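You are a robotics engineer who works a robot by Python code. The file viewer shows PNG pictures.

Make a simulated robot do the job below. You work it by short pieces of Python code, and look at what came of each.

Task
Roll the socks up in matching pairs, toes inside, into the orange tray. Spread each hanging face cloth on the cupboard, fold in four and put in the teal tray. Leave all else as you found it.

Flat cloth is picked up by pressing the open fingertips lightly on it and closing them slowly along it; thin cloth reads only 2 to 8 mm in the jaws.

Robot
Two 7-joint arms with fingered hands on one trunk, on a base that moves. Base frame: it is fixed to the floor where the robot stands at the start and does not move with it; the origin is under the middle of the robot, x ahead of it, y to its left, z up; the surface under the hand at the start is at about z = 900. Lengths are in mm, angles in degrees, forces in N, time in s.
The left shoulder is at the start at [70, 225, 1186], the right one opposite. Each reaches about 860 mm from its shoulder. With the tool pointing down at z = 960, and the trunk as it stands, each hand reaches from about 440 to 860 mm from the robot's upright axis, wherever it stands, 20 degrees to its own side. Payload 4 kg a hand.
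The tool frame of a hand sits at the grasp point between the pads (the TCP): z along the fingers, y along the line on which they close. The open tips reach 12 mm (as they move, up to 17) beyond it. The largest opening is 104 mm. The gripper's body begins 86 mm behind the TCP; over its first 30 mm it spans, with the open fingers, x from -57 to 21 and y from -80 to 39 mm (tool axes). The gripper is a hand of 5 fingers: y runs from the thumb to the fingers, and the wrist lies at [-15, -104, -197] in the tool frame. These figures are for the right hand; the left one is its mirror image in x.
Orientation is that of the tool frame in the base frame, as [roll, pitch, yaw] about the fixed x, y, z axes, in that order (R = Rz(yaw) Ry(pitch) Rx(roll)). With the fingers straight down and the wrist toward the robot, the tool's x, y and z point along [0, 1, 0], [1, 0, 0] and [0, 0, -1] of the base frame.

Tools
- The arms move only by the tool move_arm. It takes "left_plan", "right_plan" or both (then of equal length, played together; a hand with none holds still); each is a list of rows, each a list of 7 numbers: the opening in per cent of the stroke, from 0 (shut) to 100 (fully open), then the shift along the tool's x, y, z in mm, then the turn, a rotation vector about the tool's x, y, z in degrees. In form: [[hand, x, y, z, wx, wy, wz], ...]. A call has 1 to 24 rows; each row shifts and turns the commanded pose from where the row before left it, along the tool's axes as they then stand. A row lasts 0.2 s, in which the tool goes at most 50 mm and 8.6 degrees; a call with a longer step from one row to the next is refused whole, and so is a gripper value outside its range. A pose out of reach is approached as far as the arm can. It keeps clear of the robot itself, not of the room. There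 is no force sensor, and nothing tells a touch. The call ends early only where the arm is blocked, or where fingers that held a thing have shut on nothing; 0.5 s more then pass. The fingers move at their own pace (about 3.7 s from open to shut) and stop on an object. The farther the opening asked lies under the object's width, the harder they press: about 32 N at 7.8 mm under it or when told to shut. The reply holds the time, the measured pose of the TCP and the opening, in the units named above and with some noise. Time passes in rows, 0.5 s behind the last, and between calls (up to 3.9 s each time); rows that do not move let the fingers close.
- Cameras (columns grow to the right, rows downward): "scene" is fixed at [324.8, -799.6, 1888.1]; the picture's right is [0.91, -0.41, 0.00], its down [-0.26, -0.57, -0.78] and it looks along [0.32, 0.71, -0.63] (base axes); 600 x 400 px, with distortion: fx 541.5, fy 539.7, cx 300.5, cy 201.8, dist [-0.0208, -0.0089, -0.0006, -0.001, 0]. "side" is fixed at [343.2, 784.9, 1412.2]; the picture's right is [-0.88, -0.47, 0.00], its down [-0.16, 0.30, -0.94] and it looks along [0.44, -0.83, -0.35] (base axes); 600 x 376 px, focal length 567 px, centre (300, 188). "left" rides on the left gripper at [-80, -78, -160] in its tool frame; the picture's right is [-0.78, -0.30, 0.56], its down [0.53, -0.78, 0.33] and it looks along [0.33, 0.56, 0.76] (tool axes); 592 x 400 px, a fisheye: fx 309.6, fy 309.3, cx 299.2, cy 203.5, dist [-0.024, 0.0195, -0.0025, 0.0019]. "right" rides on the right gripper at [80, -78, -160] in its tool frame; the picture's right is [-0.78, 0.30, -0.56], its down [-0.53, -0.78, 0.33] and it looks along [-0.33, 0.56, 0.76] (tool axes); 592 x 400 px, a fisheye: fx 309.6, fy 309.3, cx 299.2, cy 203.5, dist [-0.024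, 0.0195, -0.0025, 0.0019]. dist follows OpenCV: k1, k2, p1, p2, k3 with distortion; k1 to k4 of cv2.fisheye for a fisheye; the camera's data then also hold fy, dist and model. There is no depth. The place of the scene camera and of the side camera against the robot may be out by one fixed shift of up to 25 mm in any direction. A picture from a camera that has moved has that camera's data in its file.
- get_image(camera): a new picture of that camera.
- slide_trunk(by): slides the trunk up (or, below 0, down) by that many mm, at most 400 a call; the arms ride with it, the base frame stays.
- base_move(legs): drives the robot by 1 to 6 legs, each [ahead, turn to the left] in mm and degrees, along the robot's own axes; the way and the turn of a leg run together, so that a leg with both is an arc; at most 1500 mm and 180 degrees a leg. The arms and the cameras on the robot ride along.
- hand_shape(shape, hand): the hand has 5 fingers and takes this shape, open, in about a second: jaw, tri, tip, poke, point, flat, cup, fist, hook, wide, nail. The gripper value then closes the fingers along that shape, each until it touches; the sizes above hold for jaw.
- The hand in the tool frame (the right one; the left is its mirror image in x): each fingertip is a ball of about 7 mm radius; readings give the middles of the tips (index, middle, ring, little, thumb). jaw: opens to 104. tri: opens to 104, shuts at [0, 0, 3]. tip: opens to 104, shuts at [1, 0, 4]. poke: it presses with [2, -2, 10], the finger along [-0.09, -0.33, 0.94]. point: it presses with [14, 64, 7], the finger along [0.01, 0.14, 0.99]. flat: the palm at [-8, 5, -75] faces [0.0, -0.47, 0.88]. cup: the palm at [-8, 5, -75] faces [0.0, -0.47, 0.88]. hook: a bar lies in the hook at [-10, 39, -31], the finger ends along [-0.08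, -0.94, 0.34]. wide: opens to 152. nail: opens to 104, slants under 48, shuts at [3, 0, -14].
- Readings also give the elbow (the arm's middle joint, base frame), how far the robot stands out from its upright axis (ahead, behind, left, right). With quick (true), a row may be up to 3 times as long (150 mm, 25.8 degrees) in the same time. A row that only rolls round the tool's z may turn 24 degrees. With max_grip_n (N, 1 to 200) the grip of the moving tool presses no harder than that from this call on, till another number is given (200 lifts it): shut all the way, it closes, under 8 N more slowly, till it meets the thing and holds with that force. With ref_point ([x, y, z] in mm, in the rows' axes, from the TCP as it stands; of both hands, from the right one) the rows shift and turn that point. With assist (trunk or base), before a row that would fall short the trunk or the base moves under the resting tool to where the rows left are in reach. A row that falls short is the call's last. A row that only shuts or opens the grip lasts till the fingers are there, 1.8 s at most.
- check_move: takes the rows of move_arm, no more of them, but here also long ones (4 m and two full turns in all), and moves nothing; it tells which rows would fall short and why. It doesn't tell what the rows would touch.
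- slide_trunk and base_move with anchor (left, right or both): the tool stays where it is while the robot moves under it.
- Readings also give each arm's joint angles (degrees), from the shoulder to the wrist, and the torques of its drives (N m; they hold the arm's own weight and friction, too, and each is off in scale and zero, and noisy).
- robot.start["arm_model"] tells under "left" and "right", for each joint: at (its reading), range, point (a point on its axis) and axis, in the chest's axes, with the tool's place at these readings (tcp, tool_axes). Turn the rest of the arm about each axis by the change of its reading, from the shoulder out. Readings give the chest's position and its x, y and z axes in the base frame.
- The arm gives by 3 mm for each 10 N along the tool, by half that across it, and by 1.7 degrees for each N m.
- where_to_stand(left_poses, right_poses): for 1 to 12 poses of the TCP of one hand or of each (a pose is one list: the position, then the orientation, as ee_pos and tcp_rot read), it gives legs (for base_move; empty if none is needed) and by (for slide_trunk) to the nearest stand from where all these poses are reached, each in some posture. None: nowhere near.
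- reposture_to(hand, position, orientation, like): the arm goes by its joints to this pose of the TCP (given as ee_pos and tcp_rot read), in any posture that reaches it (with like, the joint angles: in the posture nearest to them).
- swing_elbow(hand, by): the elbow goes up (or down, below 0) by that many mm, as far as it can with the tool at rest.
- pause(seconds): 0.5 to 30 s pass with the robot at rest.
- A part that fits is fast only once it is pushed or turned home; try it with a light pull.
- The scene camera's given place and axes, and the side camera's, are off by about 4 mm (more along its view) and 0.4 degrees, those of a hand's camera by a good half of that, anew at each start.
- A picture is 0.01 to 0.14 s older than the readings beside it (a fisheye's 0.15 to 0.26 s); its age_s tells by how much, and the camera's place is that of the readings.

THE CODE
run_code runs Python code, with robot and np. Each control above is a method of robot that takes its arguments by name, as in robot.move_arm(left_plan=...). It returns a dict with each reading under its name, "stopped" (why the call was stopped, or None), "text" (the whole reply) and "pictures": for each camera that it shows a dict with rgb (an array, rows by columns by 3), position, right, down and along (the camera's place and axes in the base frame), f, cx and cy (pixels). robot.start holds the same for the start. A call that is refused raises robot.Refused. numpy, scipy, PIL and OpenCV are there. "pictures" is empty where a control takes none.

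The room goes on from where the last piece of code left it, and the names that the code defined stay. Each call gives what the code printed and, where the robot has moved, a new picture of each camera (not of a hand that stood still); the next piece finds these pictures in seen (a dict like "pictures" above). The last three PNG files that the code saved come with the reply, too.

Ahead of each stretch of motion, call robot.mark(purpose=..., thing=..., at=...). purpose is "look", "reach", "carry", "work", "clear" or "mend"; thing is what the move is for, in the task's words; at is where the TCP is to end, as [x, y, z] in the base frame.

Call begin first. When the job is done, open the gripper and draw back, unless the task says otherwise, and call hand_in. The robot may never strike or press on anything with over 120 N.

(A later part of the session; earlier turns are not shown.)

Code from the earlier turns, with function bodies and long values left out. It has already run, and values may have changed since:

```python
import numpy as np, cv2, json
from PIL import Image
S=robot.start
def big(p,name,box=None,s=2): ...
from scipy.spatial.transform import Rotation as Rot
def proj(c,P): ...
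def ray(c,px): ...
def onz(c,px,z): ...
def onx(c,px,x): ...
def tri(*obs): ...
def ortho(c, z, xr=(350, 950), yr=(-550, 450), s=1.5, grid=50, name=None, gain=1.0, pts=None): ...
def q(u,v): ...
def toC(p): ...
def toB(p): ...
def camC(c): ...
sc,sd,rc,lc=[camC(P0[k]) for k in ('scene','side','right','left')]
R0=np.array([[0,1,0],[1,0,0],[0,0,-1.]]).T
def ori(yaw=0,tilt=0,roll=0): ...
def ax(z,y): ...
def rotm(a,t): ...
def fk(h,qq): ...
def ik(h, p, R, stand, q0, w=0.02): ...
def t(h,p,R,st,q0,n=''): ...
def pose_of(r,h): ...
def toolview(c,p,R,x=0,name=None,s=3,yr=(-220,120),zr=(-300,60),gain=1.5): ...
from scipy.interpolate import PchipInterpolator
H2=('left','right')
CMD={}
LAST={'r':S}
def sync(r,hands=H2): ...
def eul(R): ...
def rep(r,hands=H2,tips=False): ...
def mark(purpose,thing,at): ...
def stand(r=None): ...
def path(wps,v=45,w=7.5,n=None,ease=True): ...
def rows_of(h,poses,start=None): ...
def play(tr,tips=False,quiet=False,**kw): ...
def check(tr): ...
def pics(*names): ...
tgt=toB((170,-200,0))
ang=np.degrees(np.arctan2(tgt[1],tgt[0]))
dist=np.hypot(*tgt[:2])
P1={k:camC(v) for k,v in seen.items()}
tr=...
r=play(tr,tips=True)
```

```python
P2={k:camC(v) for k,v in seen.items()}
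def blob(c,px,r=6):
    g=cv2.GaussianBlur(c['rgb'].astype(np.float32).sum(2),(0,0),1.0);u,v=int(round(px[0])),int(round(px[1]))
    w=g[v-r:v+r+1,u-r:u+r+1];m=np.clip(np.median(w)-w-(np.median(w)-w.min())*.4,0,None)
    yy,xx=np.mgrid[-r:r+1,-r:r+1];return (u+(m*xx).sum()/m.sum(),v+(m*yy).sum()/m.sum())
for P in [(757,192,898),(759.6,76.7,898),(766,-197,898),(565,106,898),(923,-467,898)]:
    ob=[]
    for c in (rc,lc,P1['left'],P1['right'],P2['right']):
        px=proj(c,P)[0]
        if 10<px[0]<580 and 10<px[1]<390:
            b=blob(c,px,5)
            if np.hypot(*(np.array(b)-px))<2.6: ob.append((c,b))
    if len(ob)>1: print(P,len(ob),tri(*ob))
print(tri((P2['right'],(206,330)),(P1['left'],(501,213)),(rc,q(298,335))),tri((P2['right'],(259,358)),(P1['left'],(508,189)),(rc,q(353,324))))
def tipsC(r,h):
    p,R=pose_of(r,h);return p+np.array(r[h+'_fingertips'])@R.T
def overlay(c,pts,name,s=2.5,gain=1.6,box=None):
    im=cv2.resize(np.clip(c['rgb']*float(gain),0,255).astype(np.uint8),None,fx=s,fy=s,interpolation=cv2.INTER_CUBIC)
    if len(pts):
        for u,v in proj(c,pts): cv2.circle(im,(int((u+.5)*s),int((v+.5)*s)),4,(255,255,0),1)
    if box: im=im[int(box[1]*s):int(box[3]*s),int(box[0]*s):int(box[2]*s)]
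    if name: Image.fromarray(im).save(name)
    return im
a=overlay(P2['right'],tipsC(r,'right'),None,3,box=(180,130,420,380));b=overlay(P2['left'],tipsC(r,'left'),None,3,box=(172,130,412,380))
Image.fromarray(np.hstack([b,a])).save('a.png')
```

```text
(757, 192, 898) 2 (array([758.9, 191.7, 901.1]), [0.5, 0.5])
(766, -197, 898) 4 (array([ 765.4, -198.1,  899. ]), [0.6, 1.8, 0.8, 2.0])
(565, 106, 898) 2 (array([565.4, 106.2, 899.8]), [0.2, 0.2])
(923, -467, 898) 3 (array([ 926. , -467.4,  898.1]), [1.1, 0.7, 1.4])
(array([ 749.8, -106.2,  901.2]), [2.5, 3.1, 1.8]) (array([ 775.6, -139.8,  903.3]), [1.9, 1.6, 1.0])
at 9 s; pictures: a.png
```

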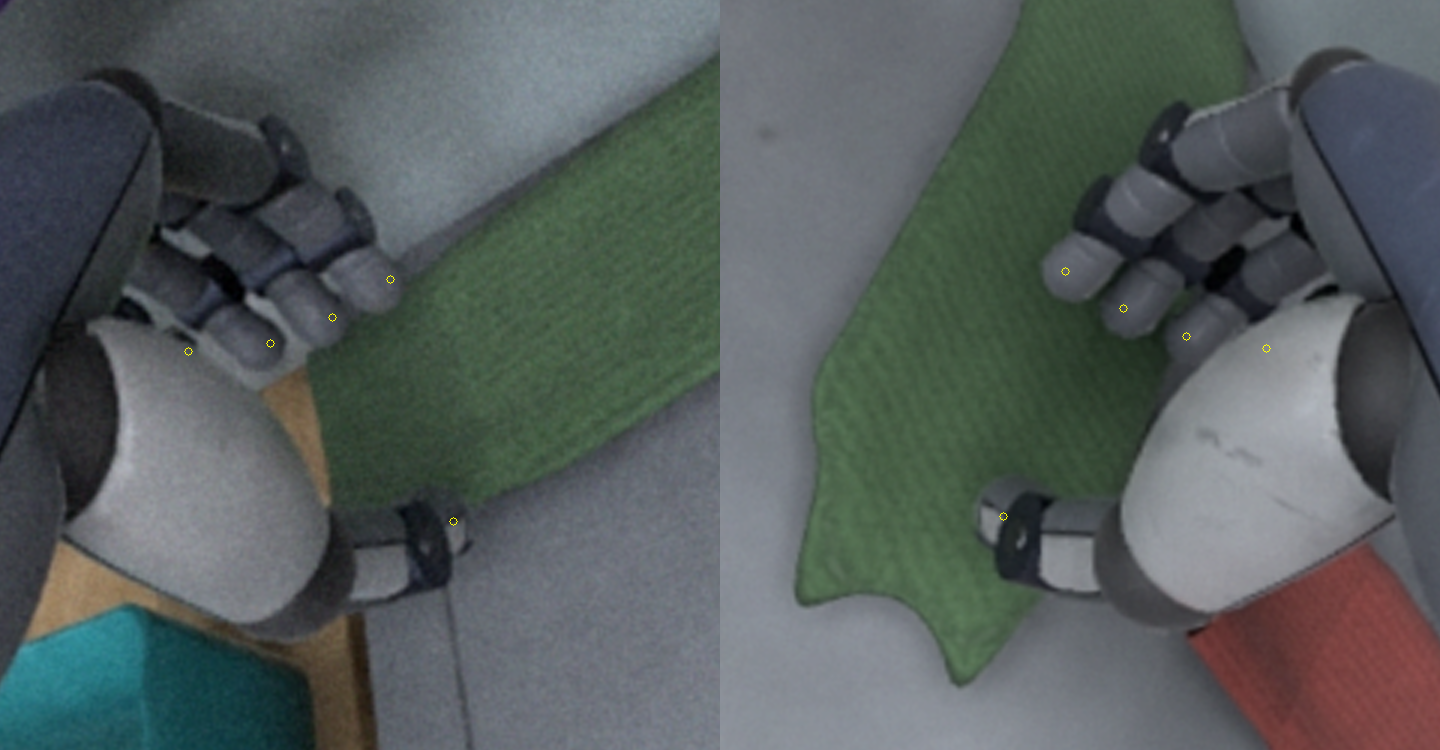

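```python
mark('reach','green sock',(898,172,912))
r=play(path({'left':[((896,172,921),ori(3,7),42),((898,172,912),ori(3,4),42)],'right':[((807,-86,921),ori(43,0),42),((807,-86,912.5),ori(43,0),42)]},v=10,w=5),tips=True)
def hold(hands,g,n,dz=0):
    return {h:[(CMD[h][0]+np.array([0,0,dz*(i+1)/n]),CMD[h][1],CMD[h][2]+(g-CMD[h][2])*(i+1)/n) for i in range(n)] for h in hands}
def grip(hands,g,dz=0,**kw):
    return play({h:[(CMD[h][0]+np.array([0,0,dz]),CMD[h][1],g)] for h in hands},**kw)
r=grip(H2,0,tips=True,max_grip_n=15)
```

```text
t 10.7 stopped None
left [897.6 172.  913.9] d [-0.4  0.   1.9] ypr [ 2.9  4.1 -0.1] dR 0.2 grip 41.4 q [82, 46, -92, 62, 70, -43, 29] elb [480.0, 249.0, 1153.0]
   tips [[-6.3, 27.7, 3.7], [11.2, 27.8, 4.1], [26.9, 28.6, -0.2], [42.7, 31.8, -11.5], [-0.1, -28.1, 2.7]] tq [15.58, -0.56, 5.42, -1.5, -0.14, 0.38, -0.31]
right [807.3 -85.4 913.4] d [0.3 0.6 0.9] ypr [42.9  0.3 -0.2] dR 0.4 grip 42.5 q [78, 2, -84, 61, -114, 54, -162] elb [557.0, -418.0, 1118.0]
   tips [[6.5, 27.9, 3.2], [-10.6, 28.3, 3.6], [-26.8, 28.6, -0.6], [-41.9, 30.5, -12.3], [0.2, -29.0, 3.5]] tq [18.02, -0.88, 5.18, 1.71, -0.21, -0.52, 0.0]
t 13.3 stopped None
left [897.5 171.2 914.5] d [-0.5 -0.8  2.5] ypr [ 2.9  4.3 -0.1] dR 0.3 grip 0.0 q [82, 46, -92, 62, 70, -43, 29] elb [480.0, 249.0, 1153.0]
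   tips [[-5.4, 5.0, 4.8], [11.5, 2.1, 4.6], [26.5, 0.6, 0.8], [43.1, 1.2, -11.3], [0.5, -9.7, 4.3]] tq [14.86, 1.08, 4.67, -1.75, -0.35, 0.22, -0.21]
right [806.4 -85.3 914.1] d [-0.6  0.7  1.6] ypr [42.9  0.2 -0.2] dR 0.3 grip 0.0 q [78, 2, -84, 61, -114, 54, -162] elb [557.0, -418.0, 1119.0]
   tips [[3.1, -1.8, 2.7], [-11.9, 1.2, 5.3], [-28.3, -0.5, 0.3], [-43.6, 1.8, -11.9], [-3.9, -5.5, 2.4]] tq [17.31, -0.21, 4.73, 1.51, -0.31, -0.37, -0.03]
at 13 s; pictures: scene, right, left, side
```

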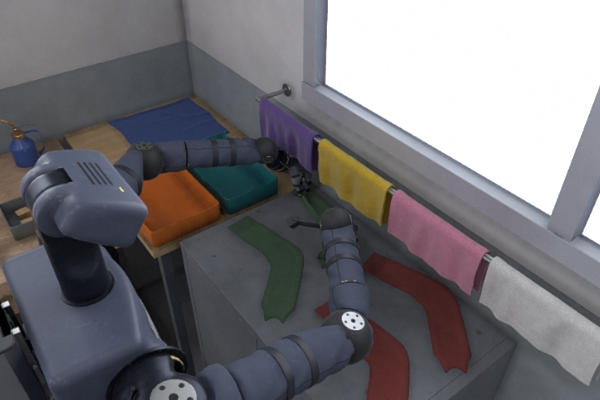

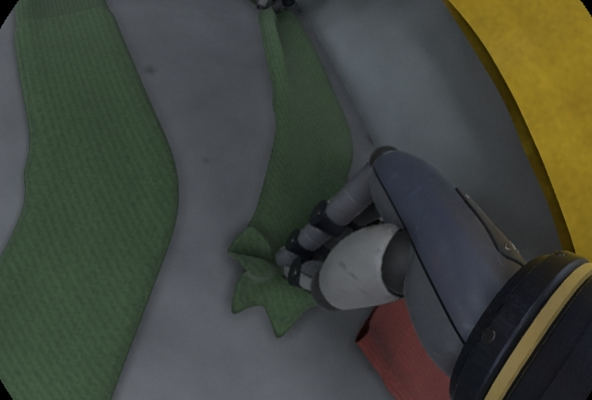

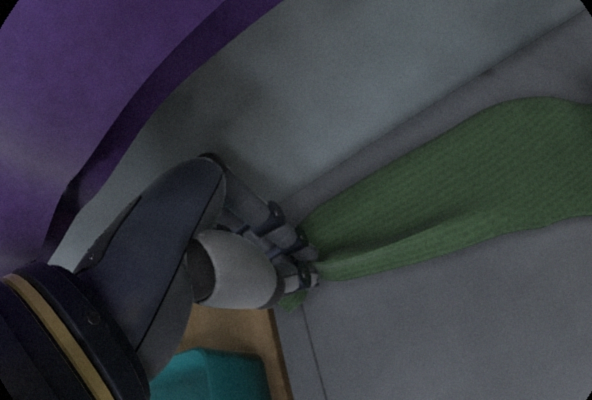

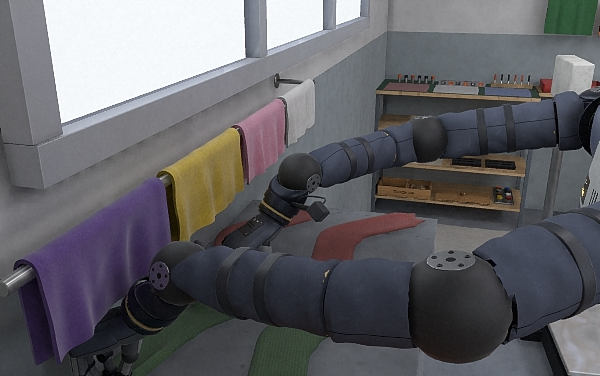

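```python
P3={k:camC(v) for k,v in seen.items()}
a=overlay(P3['right'],[],None,3,box=(180,130,420,380));b=overlay(P3['left'],[],None,3,box=(172,130,412,380))
Image.fromarray(np.hstack([b,a])).save('a.png')
mark('carry','green sock',(672,138,920))
r=play(path({'left':[((885,170,932),ori(3,10),0),((835,163,960),ori(4,12),0)],'right':[((797,-88,934),ori(43,0),0),((750,-97,962),ori(44,0),0)]},v=20,w=5),tips=True)
```

```text
t 15.2 stopped None
left [834.6 163.5 960. ] d [-0.4  0.5 -0. ] ypr [ 4.1 12.   0. ] dR 0.1 grip 0.0 q [85, 61, -93, 91, 51, -46, 51] elb [415.0, 305.0, 1170.0]
   tips [[-6.8, 4.8, 4.3], [9.9, 2.9, 5.7], [26.5, 0.6, 0.8], [43.1, 1.2, -11.3], [-0.4, -5.5, 3.5]] tq [13.33, -0.2, 7.69, -1.25, -0.44, 0.58, -0.23]
right [749.7 -96.2 962. ] d [-0.3  0.8 -0. ] ypr [43.8 -0.1  0. ] dR 0.2 grip 0.0 q [82, 10, -83, 81, -116, 61, -150] elb [558.0, -462.0, 1141.0]
   tips [[6.9, 3.0, 4.6], [-11.0, 3.4, 3.4], [-27.7, 3.0, 0.5], [-43.2, 5.5, -12.4], [-1.6, -4.5, 2.2]] tq [17.92, -0.59, 6.95, 0.94, -0.26, -0.62, -0.08]
at 15 s; pictures: scene, right, left, side, a.png
```

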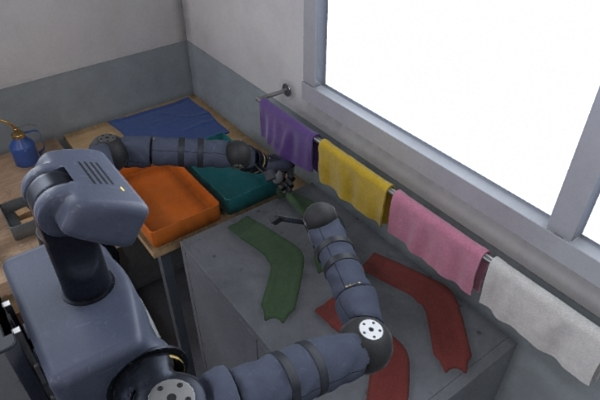

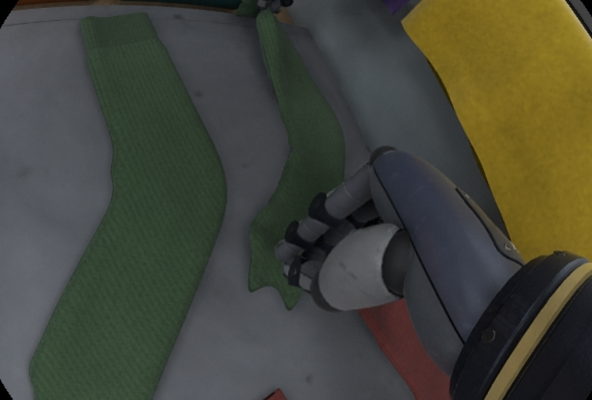

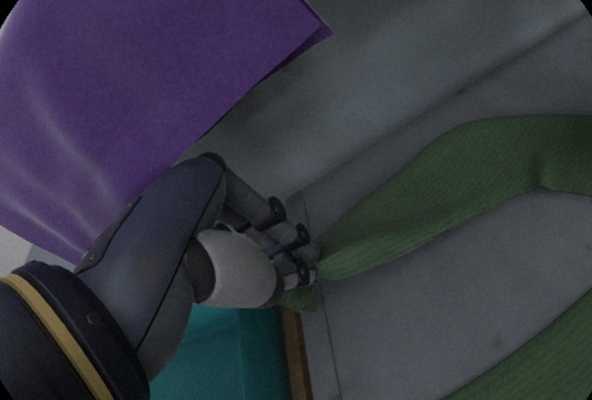

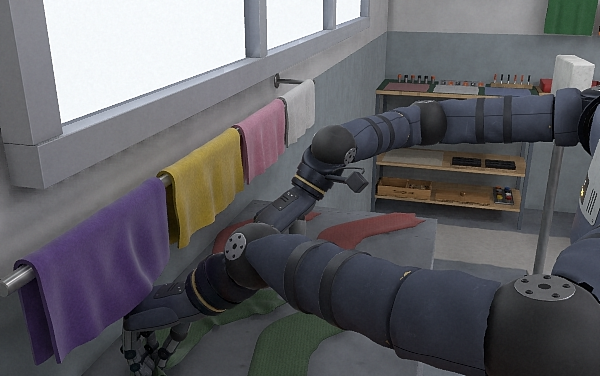

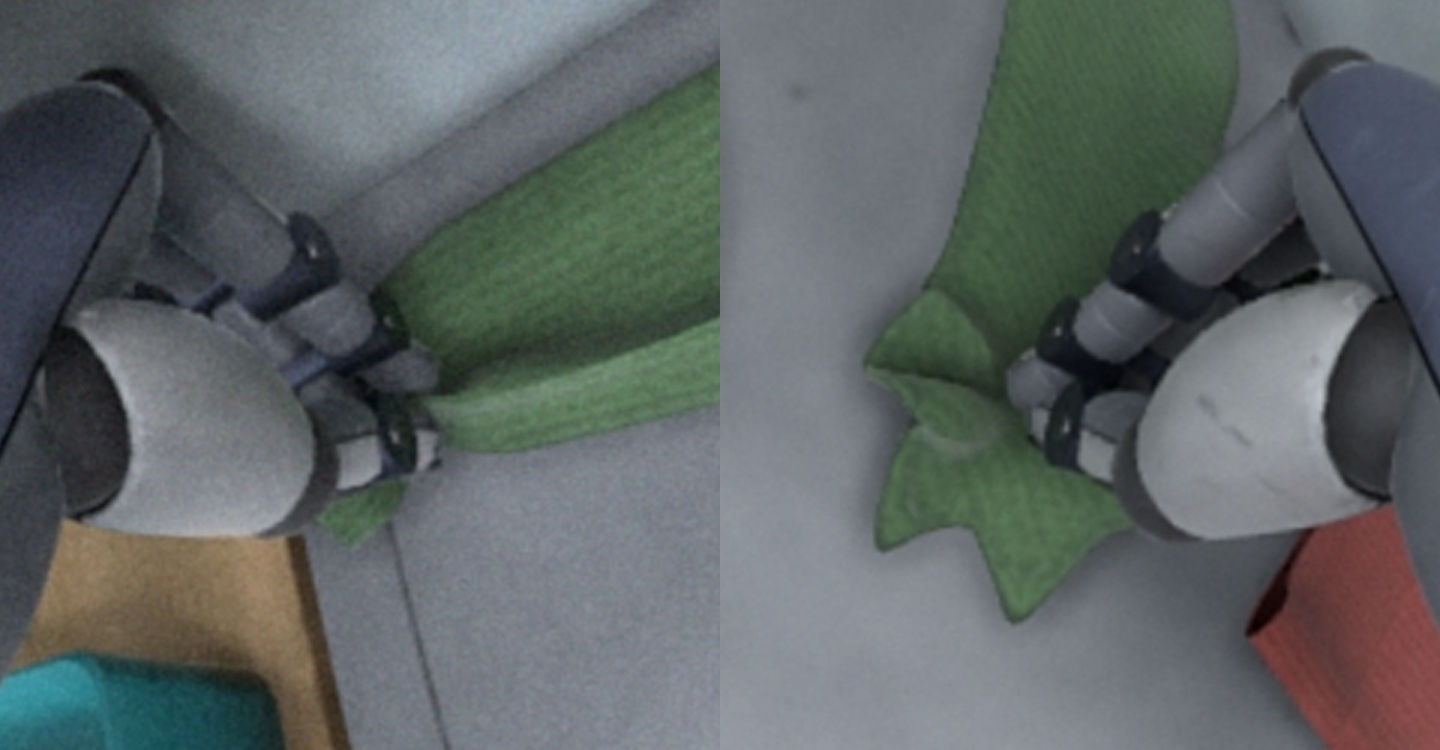

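```python
def now(): return {k:camC(v) for k,v in seen.items()}
P=now()
ortho(P['right'],902,xr=(550,1000),yr=(-250,250),s=2,name='a.png',gain=1.8)
a=overlay(P['right'],[],None,3,box=(180,130,420,380));b=overlay(P['left'],[],None,3,box=(172,130,412,380))
Image.fromarray(np.hstack([b,a])).save('b.png')
```

```text
at 15 s; pictures: a.png, b.png
```

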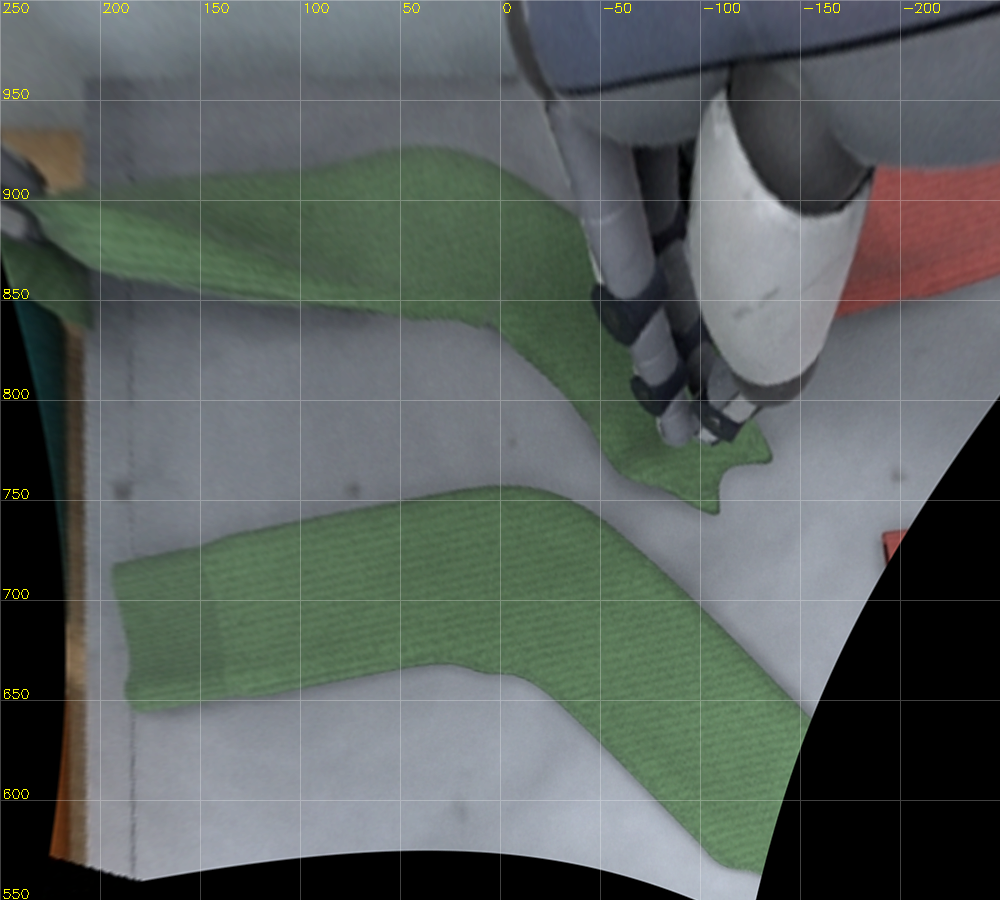

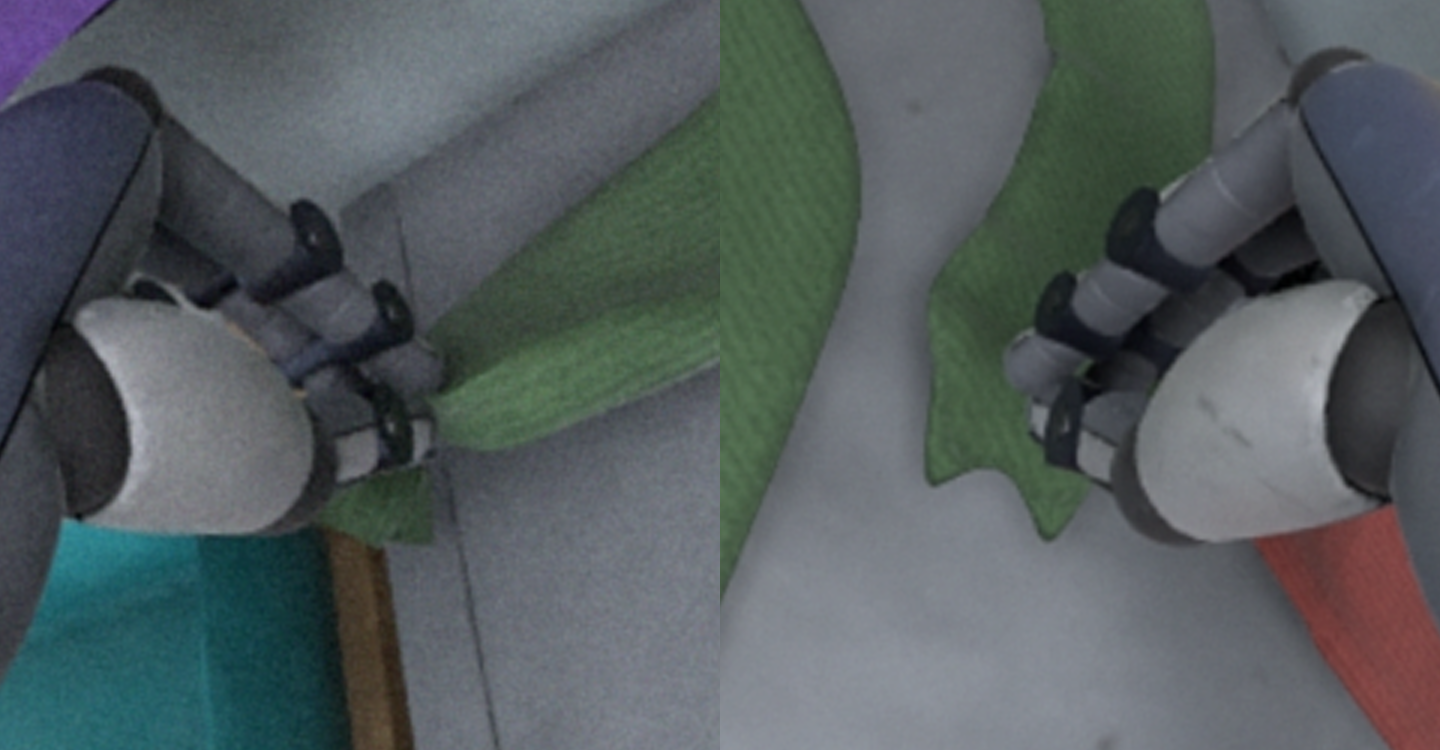

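```python
a=ortho(P2['right'],902,xr=(720,880),yr=(-170,10),s=4,grid=20,gain=1.8)
b=ortho(P3['right'],902,xr=(720,880),yr=(-170,10),s=4,grid=20,gain=1.8)
Image.fromarray(np.hstack([a,b])).save('a.png')
overlay(P3['right'],[],'b.png',8,gain=2.0,box=(215,200,335,345));
```

```text
at 15 s; pictures: a.png, b.png
```

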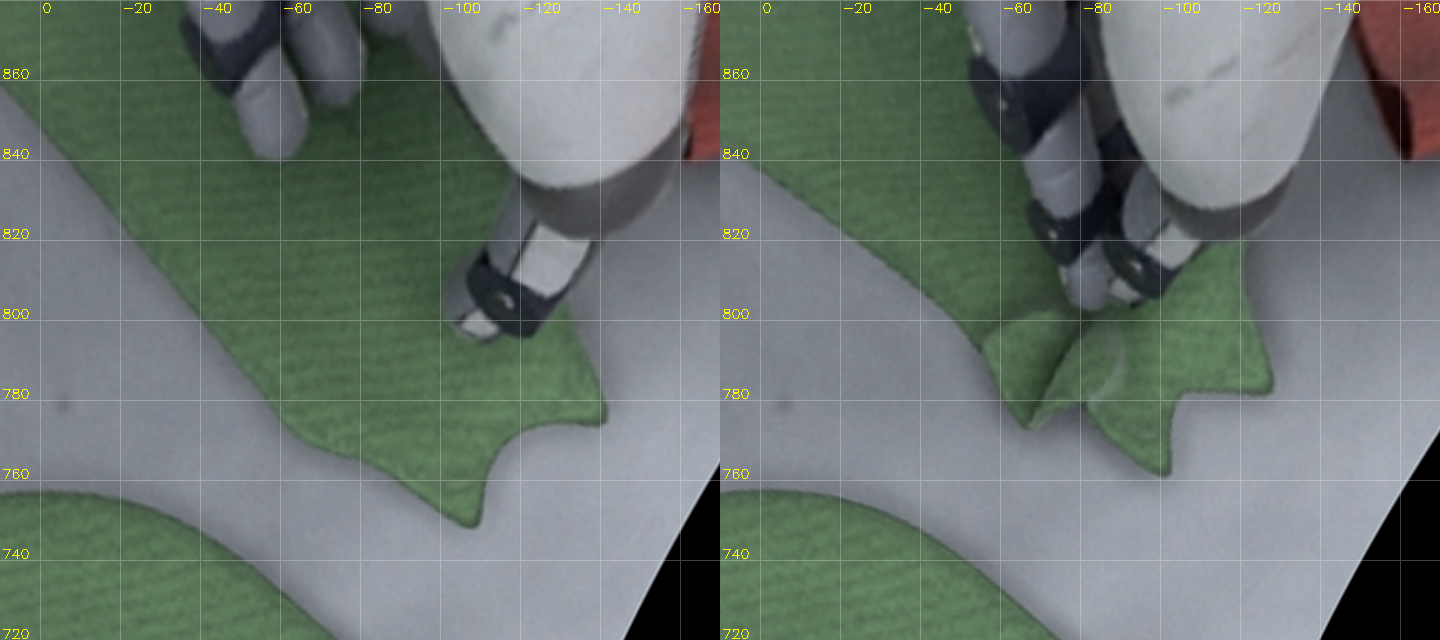

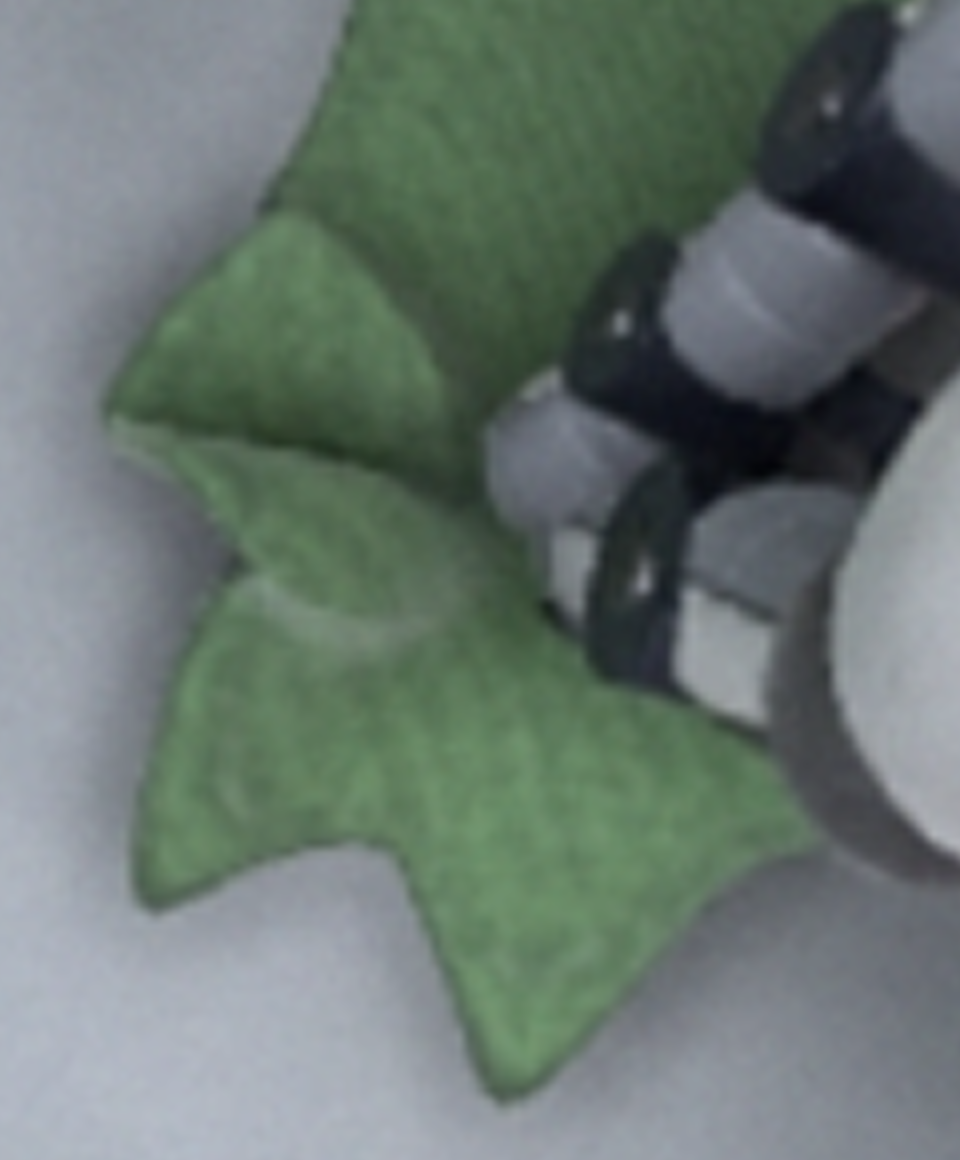

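```python
mark('mend','green sock',(784,-97,912.5))
r=play(path({'right':[((768,-97,950),ori(42,0),50),((784,-97,930),ori(41,1),50),((784,-97,912.5),ori(41,1),50)]},v=[5,6,8]),tips=True,max_grip_n=6)
def crop(h,c=None,s=4,gain=1.8):
    c=c or pics(h)[0]
    return overlay(c,[],None,s,gain,box=(205,180,365,370) if h=='right' else (227,180,387,370))
ims=[crop('right',s=3)]
for g in (22,6):
    r=grip(('right',),g,tips=True);ims.append(crop('right',s=3))
Image.fromarray(np.hstack(ims)).save('a.png')
```

```text
t 18.4 stopped None
right [784.2 -95.8 913.1] d [0.2 1.2 0.6] ypr [41.1  0.9  0.1] dR 0.2 grip 49.6 q [78, 7, -85, 71, -119, 54, -152] elb [555.0, -446.0, 1118.0]
   tips [[6.5, 32.1, 3.7], [-11.0, 32.0, 4.3], [-27.1, 32.7, 0.5], [-42.2, 34.3, -11.7], [-0.5, -33.0, 2.8]] tq [17.51, -0.9, 5.88, 1.41, -0.37, -0.7, -0.03]
t 19.5 stopped None
right [784.2 -95.9 912.8] d [0.2 1.1 0.3] ypr [41.1  0.9  0.1] dR 0.2 grip 21.5 q [78, 7, -85, 71, -119, 54, -152] elb [555.0, -446.0, 1118.0]
   tips [[5.3, 13.5, 4.6], [-11.2, 18.1, 3.3], [-27.3, 14.0, 0.7], [-43.3, 16.3, -12.6], [-0.2, -13.1, 1.6]] tq [17.67, -0.7, 5.91, 1.28, -0.23, -0.46, -0.07]
t 20.3 stopped None
right [784.2 -95.8 912.8] d [0.2 1.2 0.3] ypr [41.1  0.9  0.1] dR 0.2 grip 14.4 q [78, 7, -85, 71, -119, 54, -152] elb [555.0, -446.0, 1118.0]
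   tips [[5.9, 9.6, 2.8], [-11.2, 14.7, 2.7], [-26.1, 10.4, 0.2], [-43.4, 12.6, -12.4], [1.4, -8.4, 1.2]] tq [17.69, -0.92, 6.04, 1.41, -0.28, -0.6, -0.05]
at 20 s; pictures: scene, right, side, a.png
```

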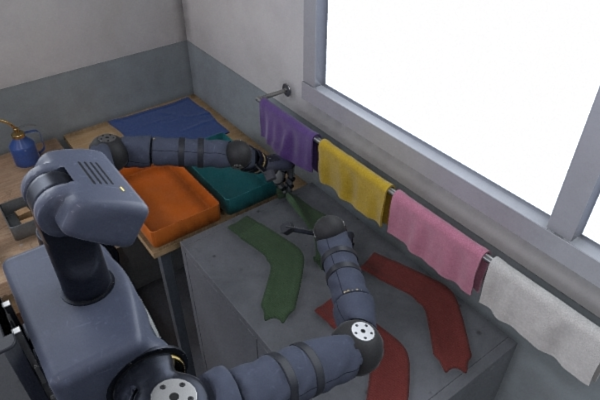

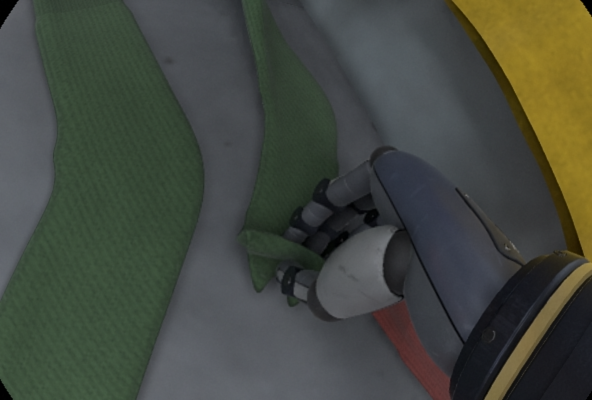

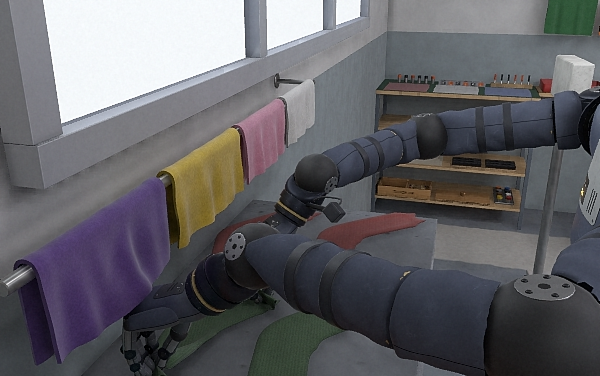

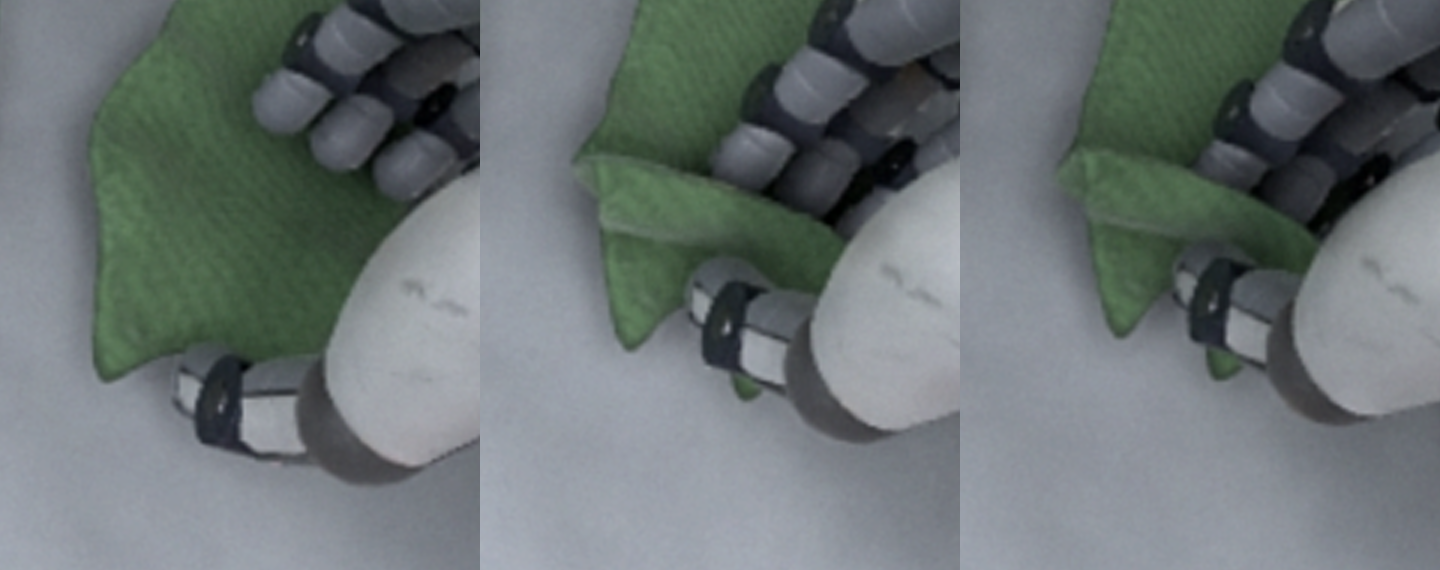

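```python
mark('carry','green sock',(672,137,921))
r=play(path({'left':[((832,163,960),ori(4,11),0),((790,158,962),ori(5,8),0),((715,144,955),ori(7,2),0)],
             'right':[((782,-98,928),ori(41,1),4),((730,-112,960),ori(43,0),4),((645,-131,955),ori(45,0),4)]},v=[8,22,25],w=5),tips=True)
```

```text
t 22.8 stopped None
left [714.4 144.5 955.2] d [-0.6  0.5  0.2] ypr [ 7.2  2.1 -0.2] dR 0.3 grip 0.0 q [85, 73, -91, 113, 54, -61, 58] elb [356.0, 335.0, 1176.0]
   tips [[-6.8, 4.8, 4.3], [9.9, 2.9, 5.7], [26.5, 0.6, 0.8], [43.1, 1.2, -11.3], [-0.4, -5.5, 3.5]] tq [10.63, -0.57, 6.81, -1.06, -0.56, 0.29, -0.24]
right [ 644.8 -129.8  954.9] d [-0.2  1.2 -0.1] ypr [44.9 -0.1 -0.1] dR 0.2 grip 9.6 q [80, 20, -85, 108, -125, 68, -134] elb [543.0, -521.0, 1131.0]
   tips [[6.5, 9.3, 3.0], [-11.3, 11.6, 3.3], [-27.6, 6.7, 0.0], [-41.9, 8.9, -12.1], [0.2, -7.3, 1.0]] tq [15.47, -0.48, 6.9, 1.01, -0.45, -0.52, -0.09]
at 23 s; pictures: scene, right, left, side
```

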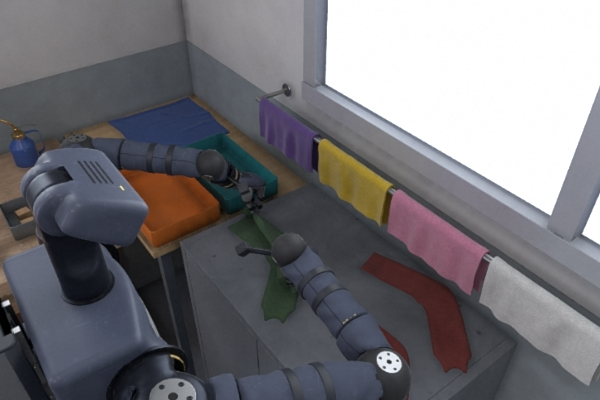

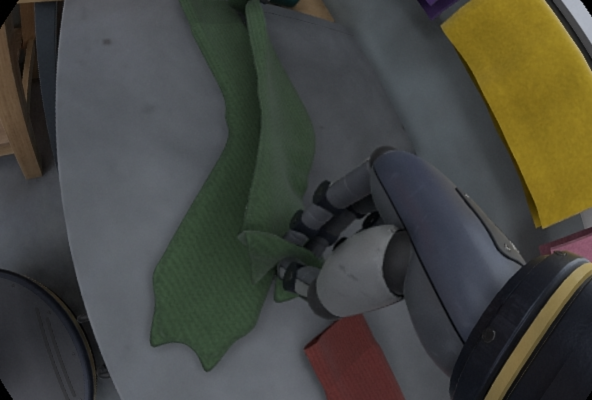

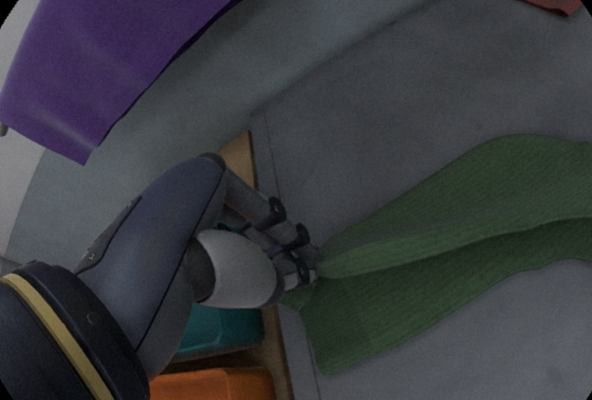

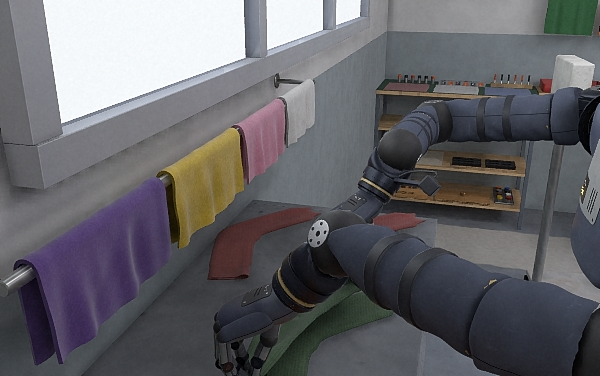

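```python
P=now()
a=ortho(P['right'],903,xr=(520,850),yr=(-220,230),s=1.6,gain=1.8);b=ortho(P['left'],903,xr=(520,850),yr=(-220,230),s=1.6,gain=1.8)
Image.fromarray(np.hstack([b,a])).save('a.png')
```

```text
at 23 s; pictures: a.png
```

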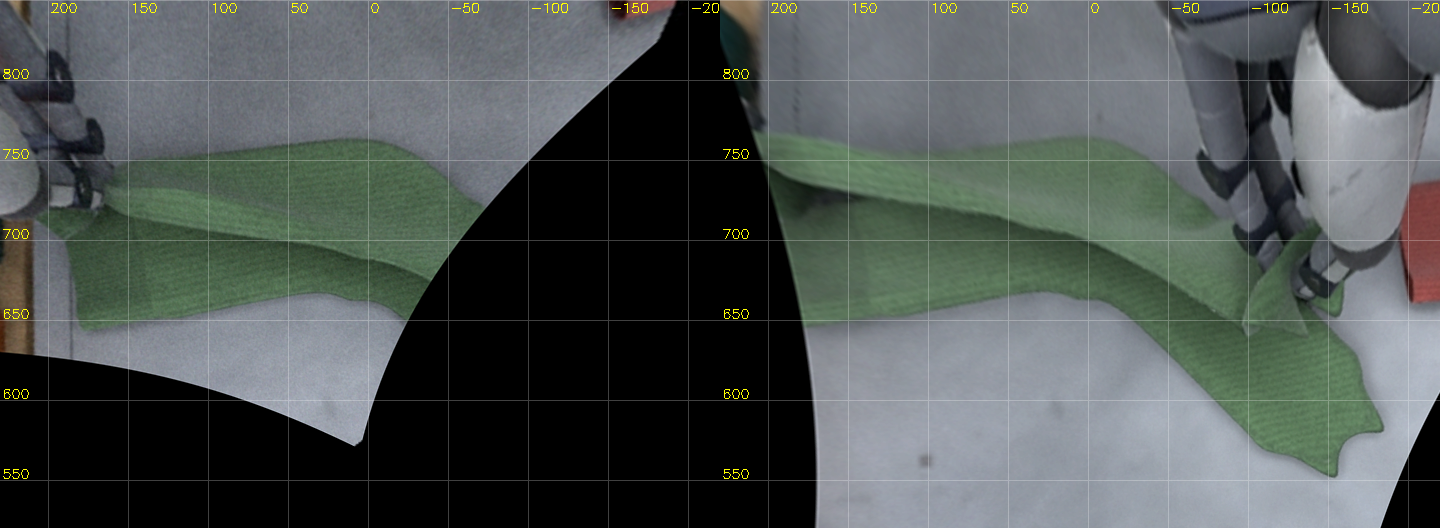

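```python
r=play(path({'left':[((690,138,940),ori(8,1),0),((675,135,918),ori(8,0),0)],
             'right':[((618,-132,940),ori(46,0),4),((602,-134,918),ori(47,0),4)]},v=[16,12],w=5))
mark('clear','green sock',(675,135,965))
r=grip(H2,40,dz=0,quiet=True)
r=play(path({'left':[((675,135,965),ori(0,0),45)],'right':[((600,-140,965),ori(45,0),45)]},v=20))
P=now()
```

```text
t 25.2 stopped None
left [674.9 135.3 918.3] d [-0.1  0.3  0.3] ypr [ 8.  -0.2 -0.1] dR 0.2 grip 0.0 q [80, 75, -93, 120, 49, -61, 65] elb [341.0, 340.0, 1168.0]
right [ 602.5 -132.8  917.8] d [ 0.5  1.2 -0.2] ypr [46.7 -0.  -0. ] dR 0.3 grip 9.6 q [75, 22, -88, 115, -132, 67, -129] elb [536.0, -529.0, 1107.0]
t 27.7 stopped None
left [675.  135.4 965. ] d [ 0.   0.4 -0. ] ypr [ 0.3 -0.   0. ] dR 0.3 grip 44.0 q [89, 78, -93, 120, 60, -61, 51] elb [329.0, 344.0, 1183.0]
right [ 599.6 -138.5  964.9] d [-0.4  1.5 -0.1] ypr [44.8 -0.   0. ] dR 0.2 grip 45.1 q [79, 22, -84, 118, -127, 73, -128] elb [540.0, -532.0, 1130.0]
at 28 s; pictures: scene, right, left, side
```

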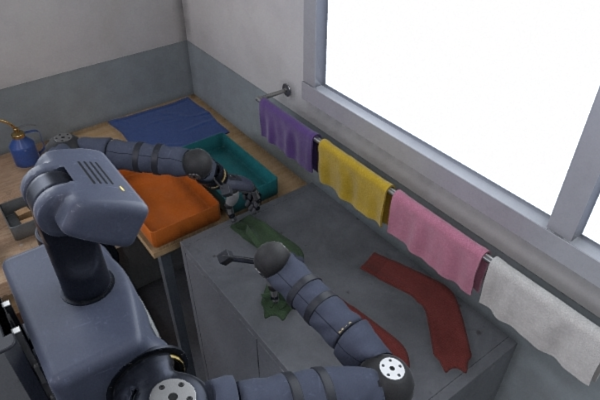

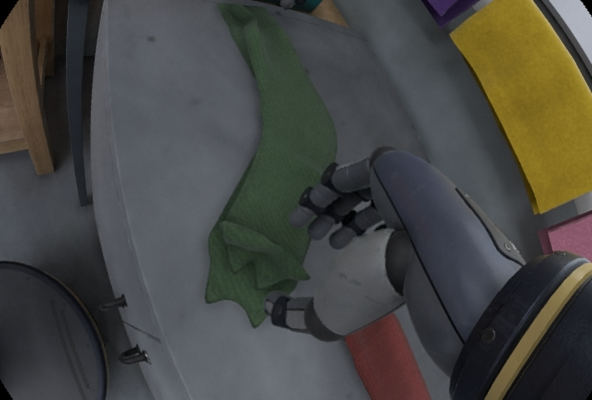

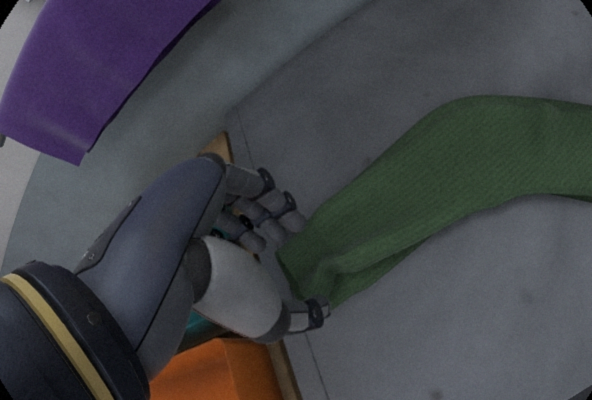

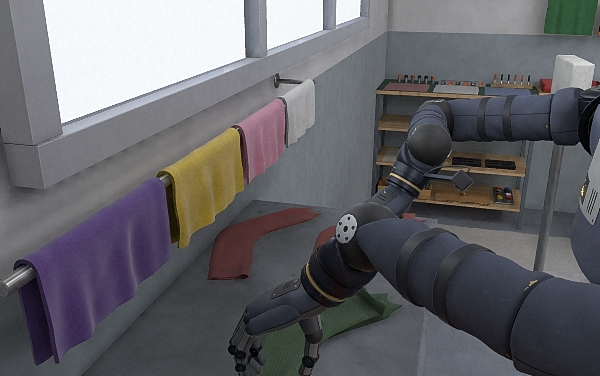

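```python
P=now()
ortho(P['right'],903,xr=(520,800),yr=(-220,230),s=3,gain=2,name='a.png')
a=overlay(P['right'],[],None,5,2,box=(190,190,340,340));b=overlay(P['side'],[],None,5,1.7,box=(270,226,420,376))
Image.fromarray(np.hstack([b,a])).save('b.png')
```

```text
at 28 s; pictures: a.png, b.png
```

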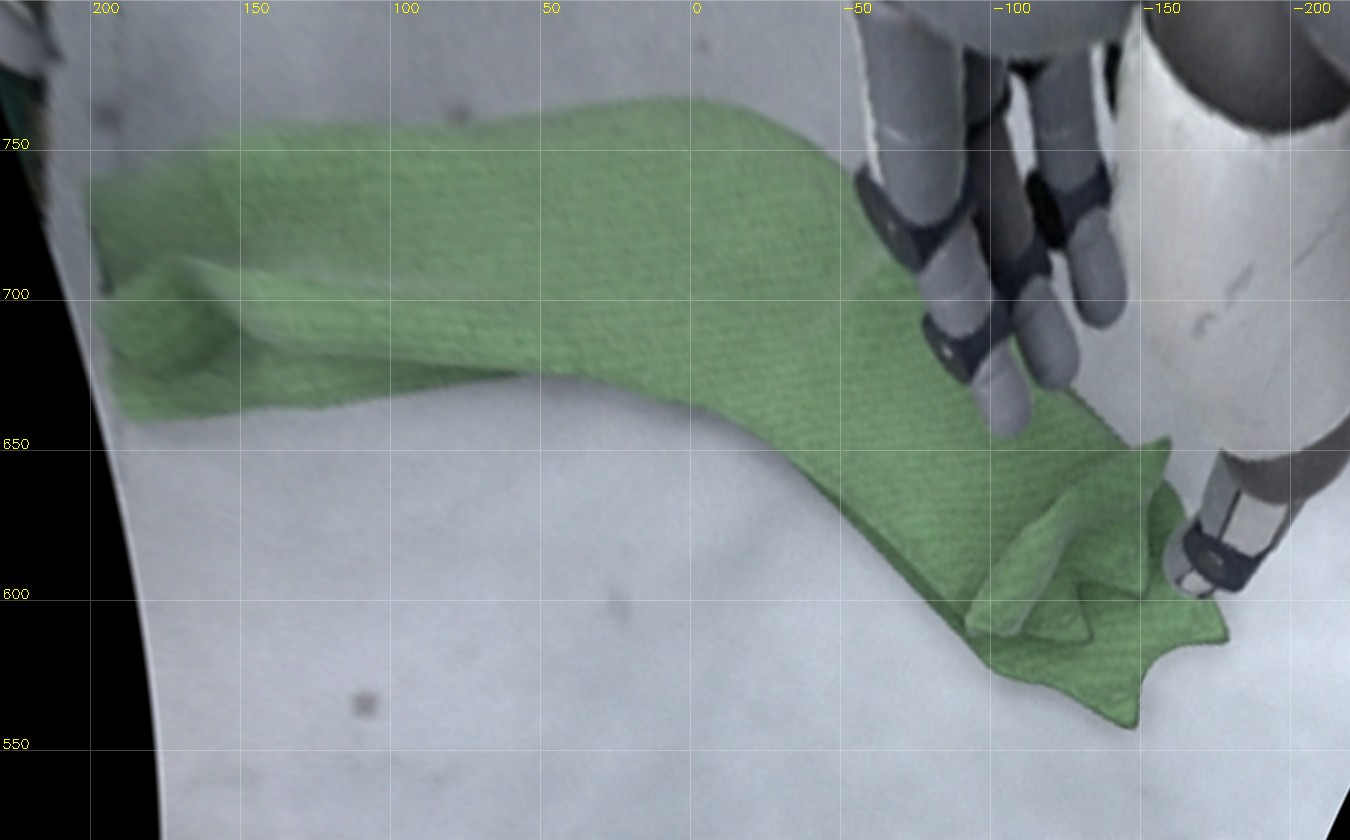

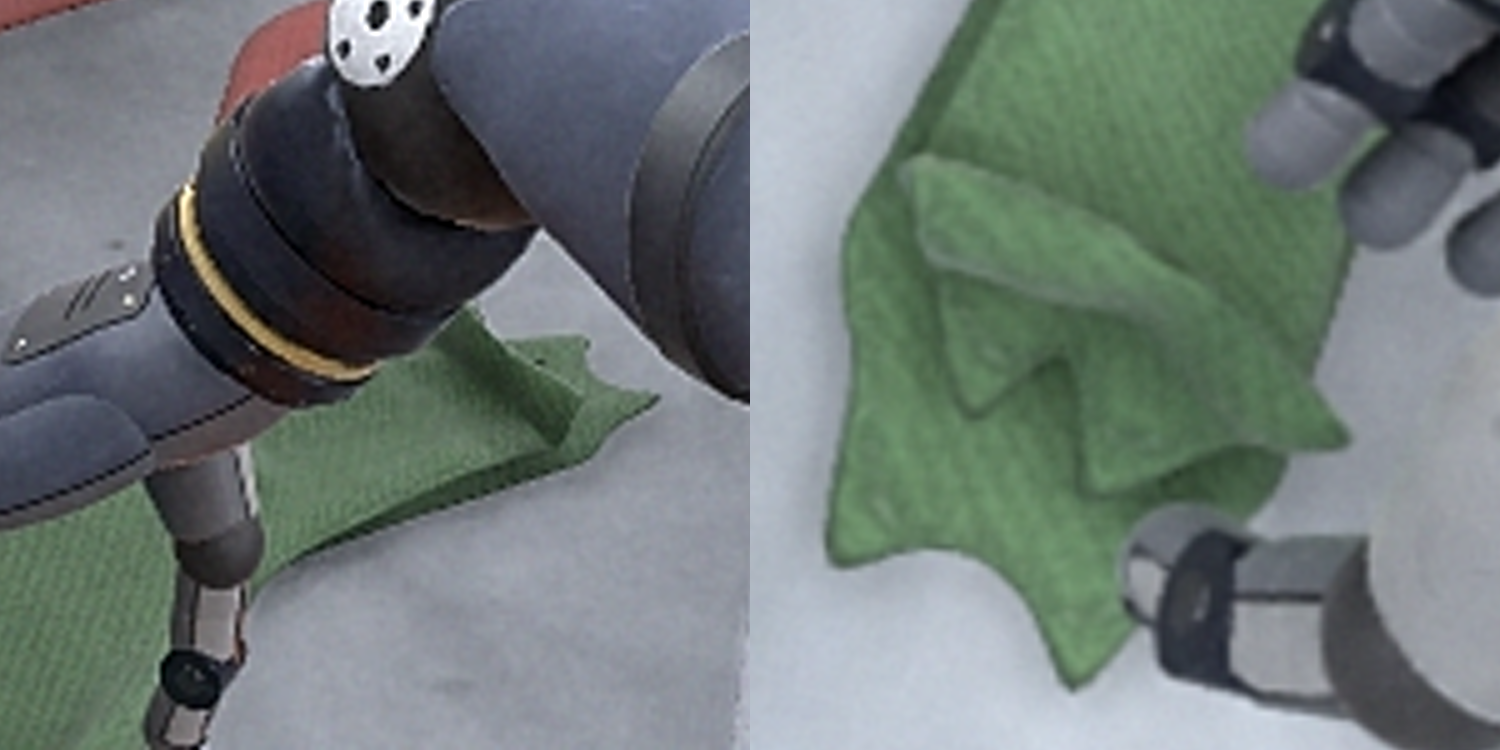

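```python
def dirv(a): return np.array([np.cos(np.radians(a)),np.sin(np.radians(a)),0])
def Z(z): return np.array([0,0,z],float)
def close_seq(h,g1,fix=+1,step=5.0,dz=0,R1=None,extra=0):
    """close from the present opening to g1; fix=+1 keeps the fingers still, -1 the thumb, 0 symmetric"""
    p,R,g=CMD[h];n=max(1,int(np.ceil(abs(g-g1)/step)));out=[]
    for i in range(1,n+1):
        gi=g+(g1-g)*i/n;y=R[:,1].copy()
        if R1 is None: Ri=R
        else: Ri=R@Rot.from_rotvec(Rot.from_matrix(R.T@R1).as_rotvec()*i/n).as_matrix()
        out.append((p+fix*(R[:,1]*(g/2+7)-Ri[:,1]*(gi/2+7))+Z(dz*i/n),Ri,gi))
    return out
d47=dirv(47);N0=np.array([580,-155,0.])
pg=N0+29*d47+Z(913.5)
tr=path({'right':[(pg+Z(22),ori(47,2),56),(pg,ori(47,3),56)],'left':[((690,140,1005),ori(-40,0),60),((700,140,1030),ori(-75,0),60)]},v=[10,6],w=8)
mark('reach','green socks',pg)
r=play(tr,tips=True)
ims=[crop('right',s=3)]
mark('work','green socks',pg+22*d47)
r=play({'right':close_seq('right',12,+1)},tips=True)
r=grip(('right',),4,tips=True)
ims.append(crop('right',s=3));Image.fromarray(np.hstack(ims)).save('a.png')
```

```text
t 30.3 stopped None
right [ 600.5 -132.9  914. ] d [0.7 0.9 0.5] ypr [46.8  2.9 -0.2] dR 0.3 grip 55.1 q [73, 23, -88, 117, -137, 66, -128] elb [530.0, -537.0, 1096.0]
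   tips [[6.1, 34.4, 4.4], [-12.0, 35.0, 3.9], [-28.3, 35.2, -0.3], [-42.3, 38.0, -12.7], [0.0, -35.9, 3.1]] tq [13.71, -0.36, 6.13, 1.81, -0.58, -0.48, -0.07]
left [ 699.4  140.1 1030.3] d [-0.6  0.1  0.3] ypr [-75.3  -0.   -0.1] dR 0.3 grip 59.2 q [91, 67, -84, 84, 121, -77, -59] elb [389.0, 320.0, 1190.0]
   tips [[-6.1, 37.0, 3.3], [10.8, 36.9, 4.7], [28.1, 36.7, 0.0], [42.0, 39.1, -12.1], [0.1, -38.5, 3.1]] tq [12.9, -2.23, 6.42, -1.94, 0.58, 0.24, -0.2]
t 32.8 stopped None
right [ 614.7 -116.6  915. ] d [-0.1  1.1  0.3] ypr [46.8  2.9 -0.2] dR 0.3 grip 14.4 q [74, 20, -88, 113, -135, 65, -129] elb [537.0, -520.0, 1098.0]
   tips [[5.1, 13.2, 4.0], [-11.3, 12.7, 4.1], [-27.5, 10.6, 1.4], [-43.0, 13.0, -12.2], [0.4, -14.8, 3.1]] tq [14.46, -0.51, 6.46, 1.84, -0.56, -0.54, -0.03]
t 33.6 stopped None
right [ 614.6 -116.6  914.9] d [-0.2  1.1  0.2] ypr [46.8  2.9 -0.2] dR 0.3 grip 11.1 q [74, 20, -88, 113, -135, 65, -129] elb [537.0, -520.0, 1098.0]
   tips [[6.7, 9.0, 2.6], [-10.1, 8.6, 3.4], [-28.4, 5.5, 0.3], [-43.3, 8.2, -11.4], [1.1, -8.8, 1.2]] tq [14.15, -0.22, 6.4, 1.92, -0.53, -0.48, -0.05]
at 34 s; pictures: scene, right, left, side, a.png
```

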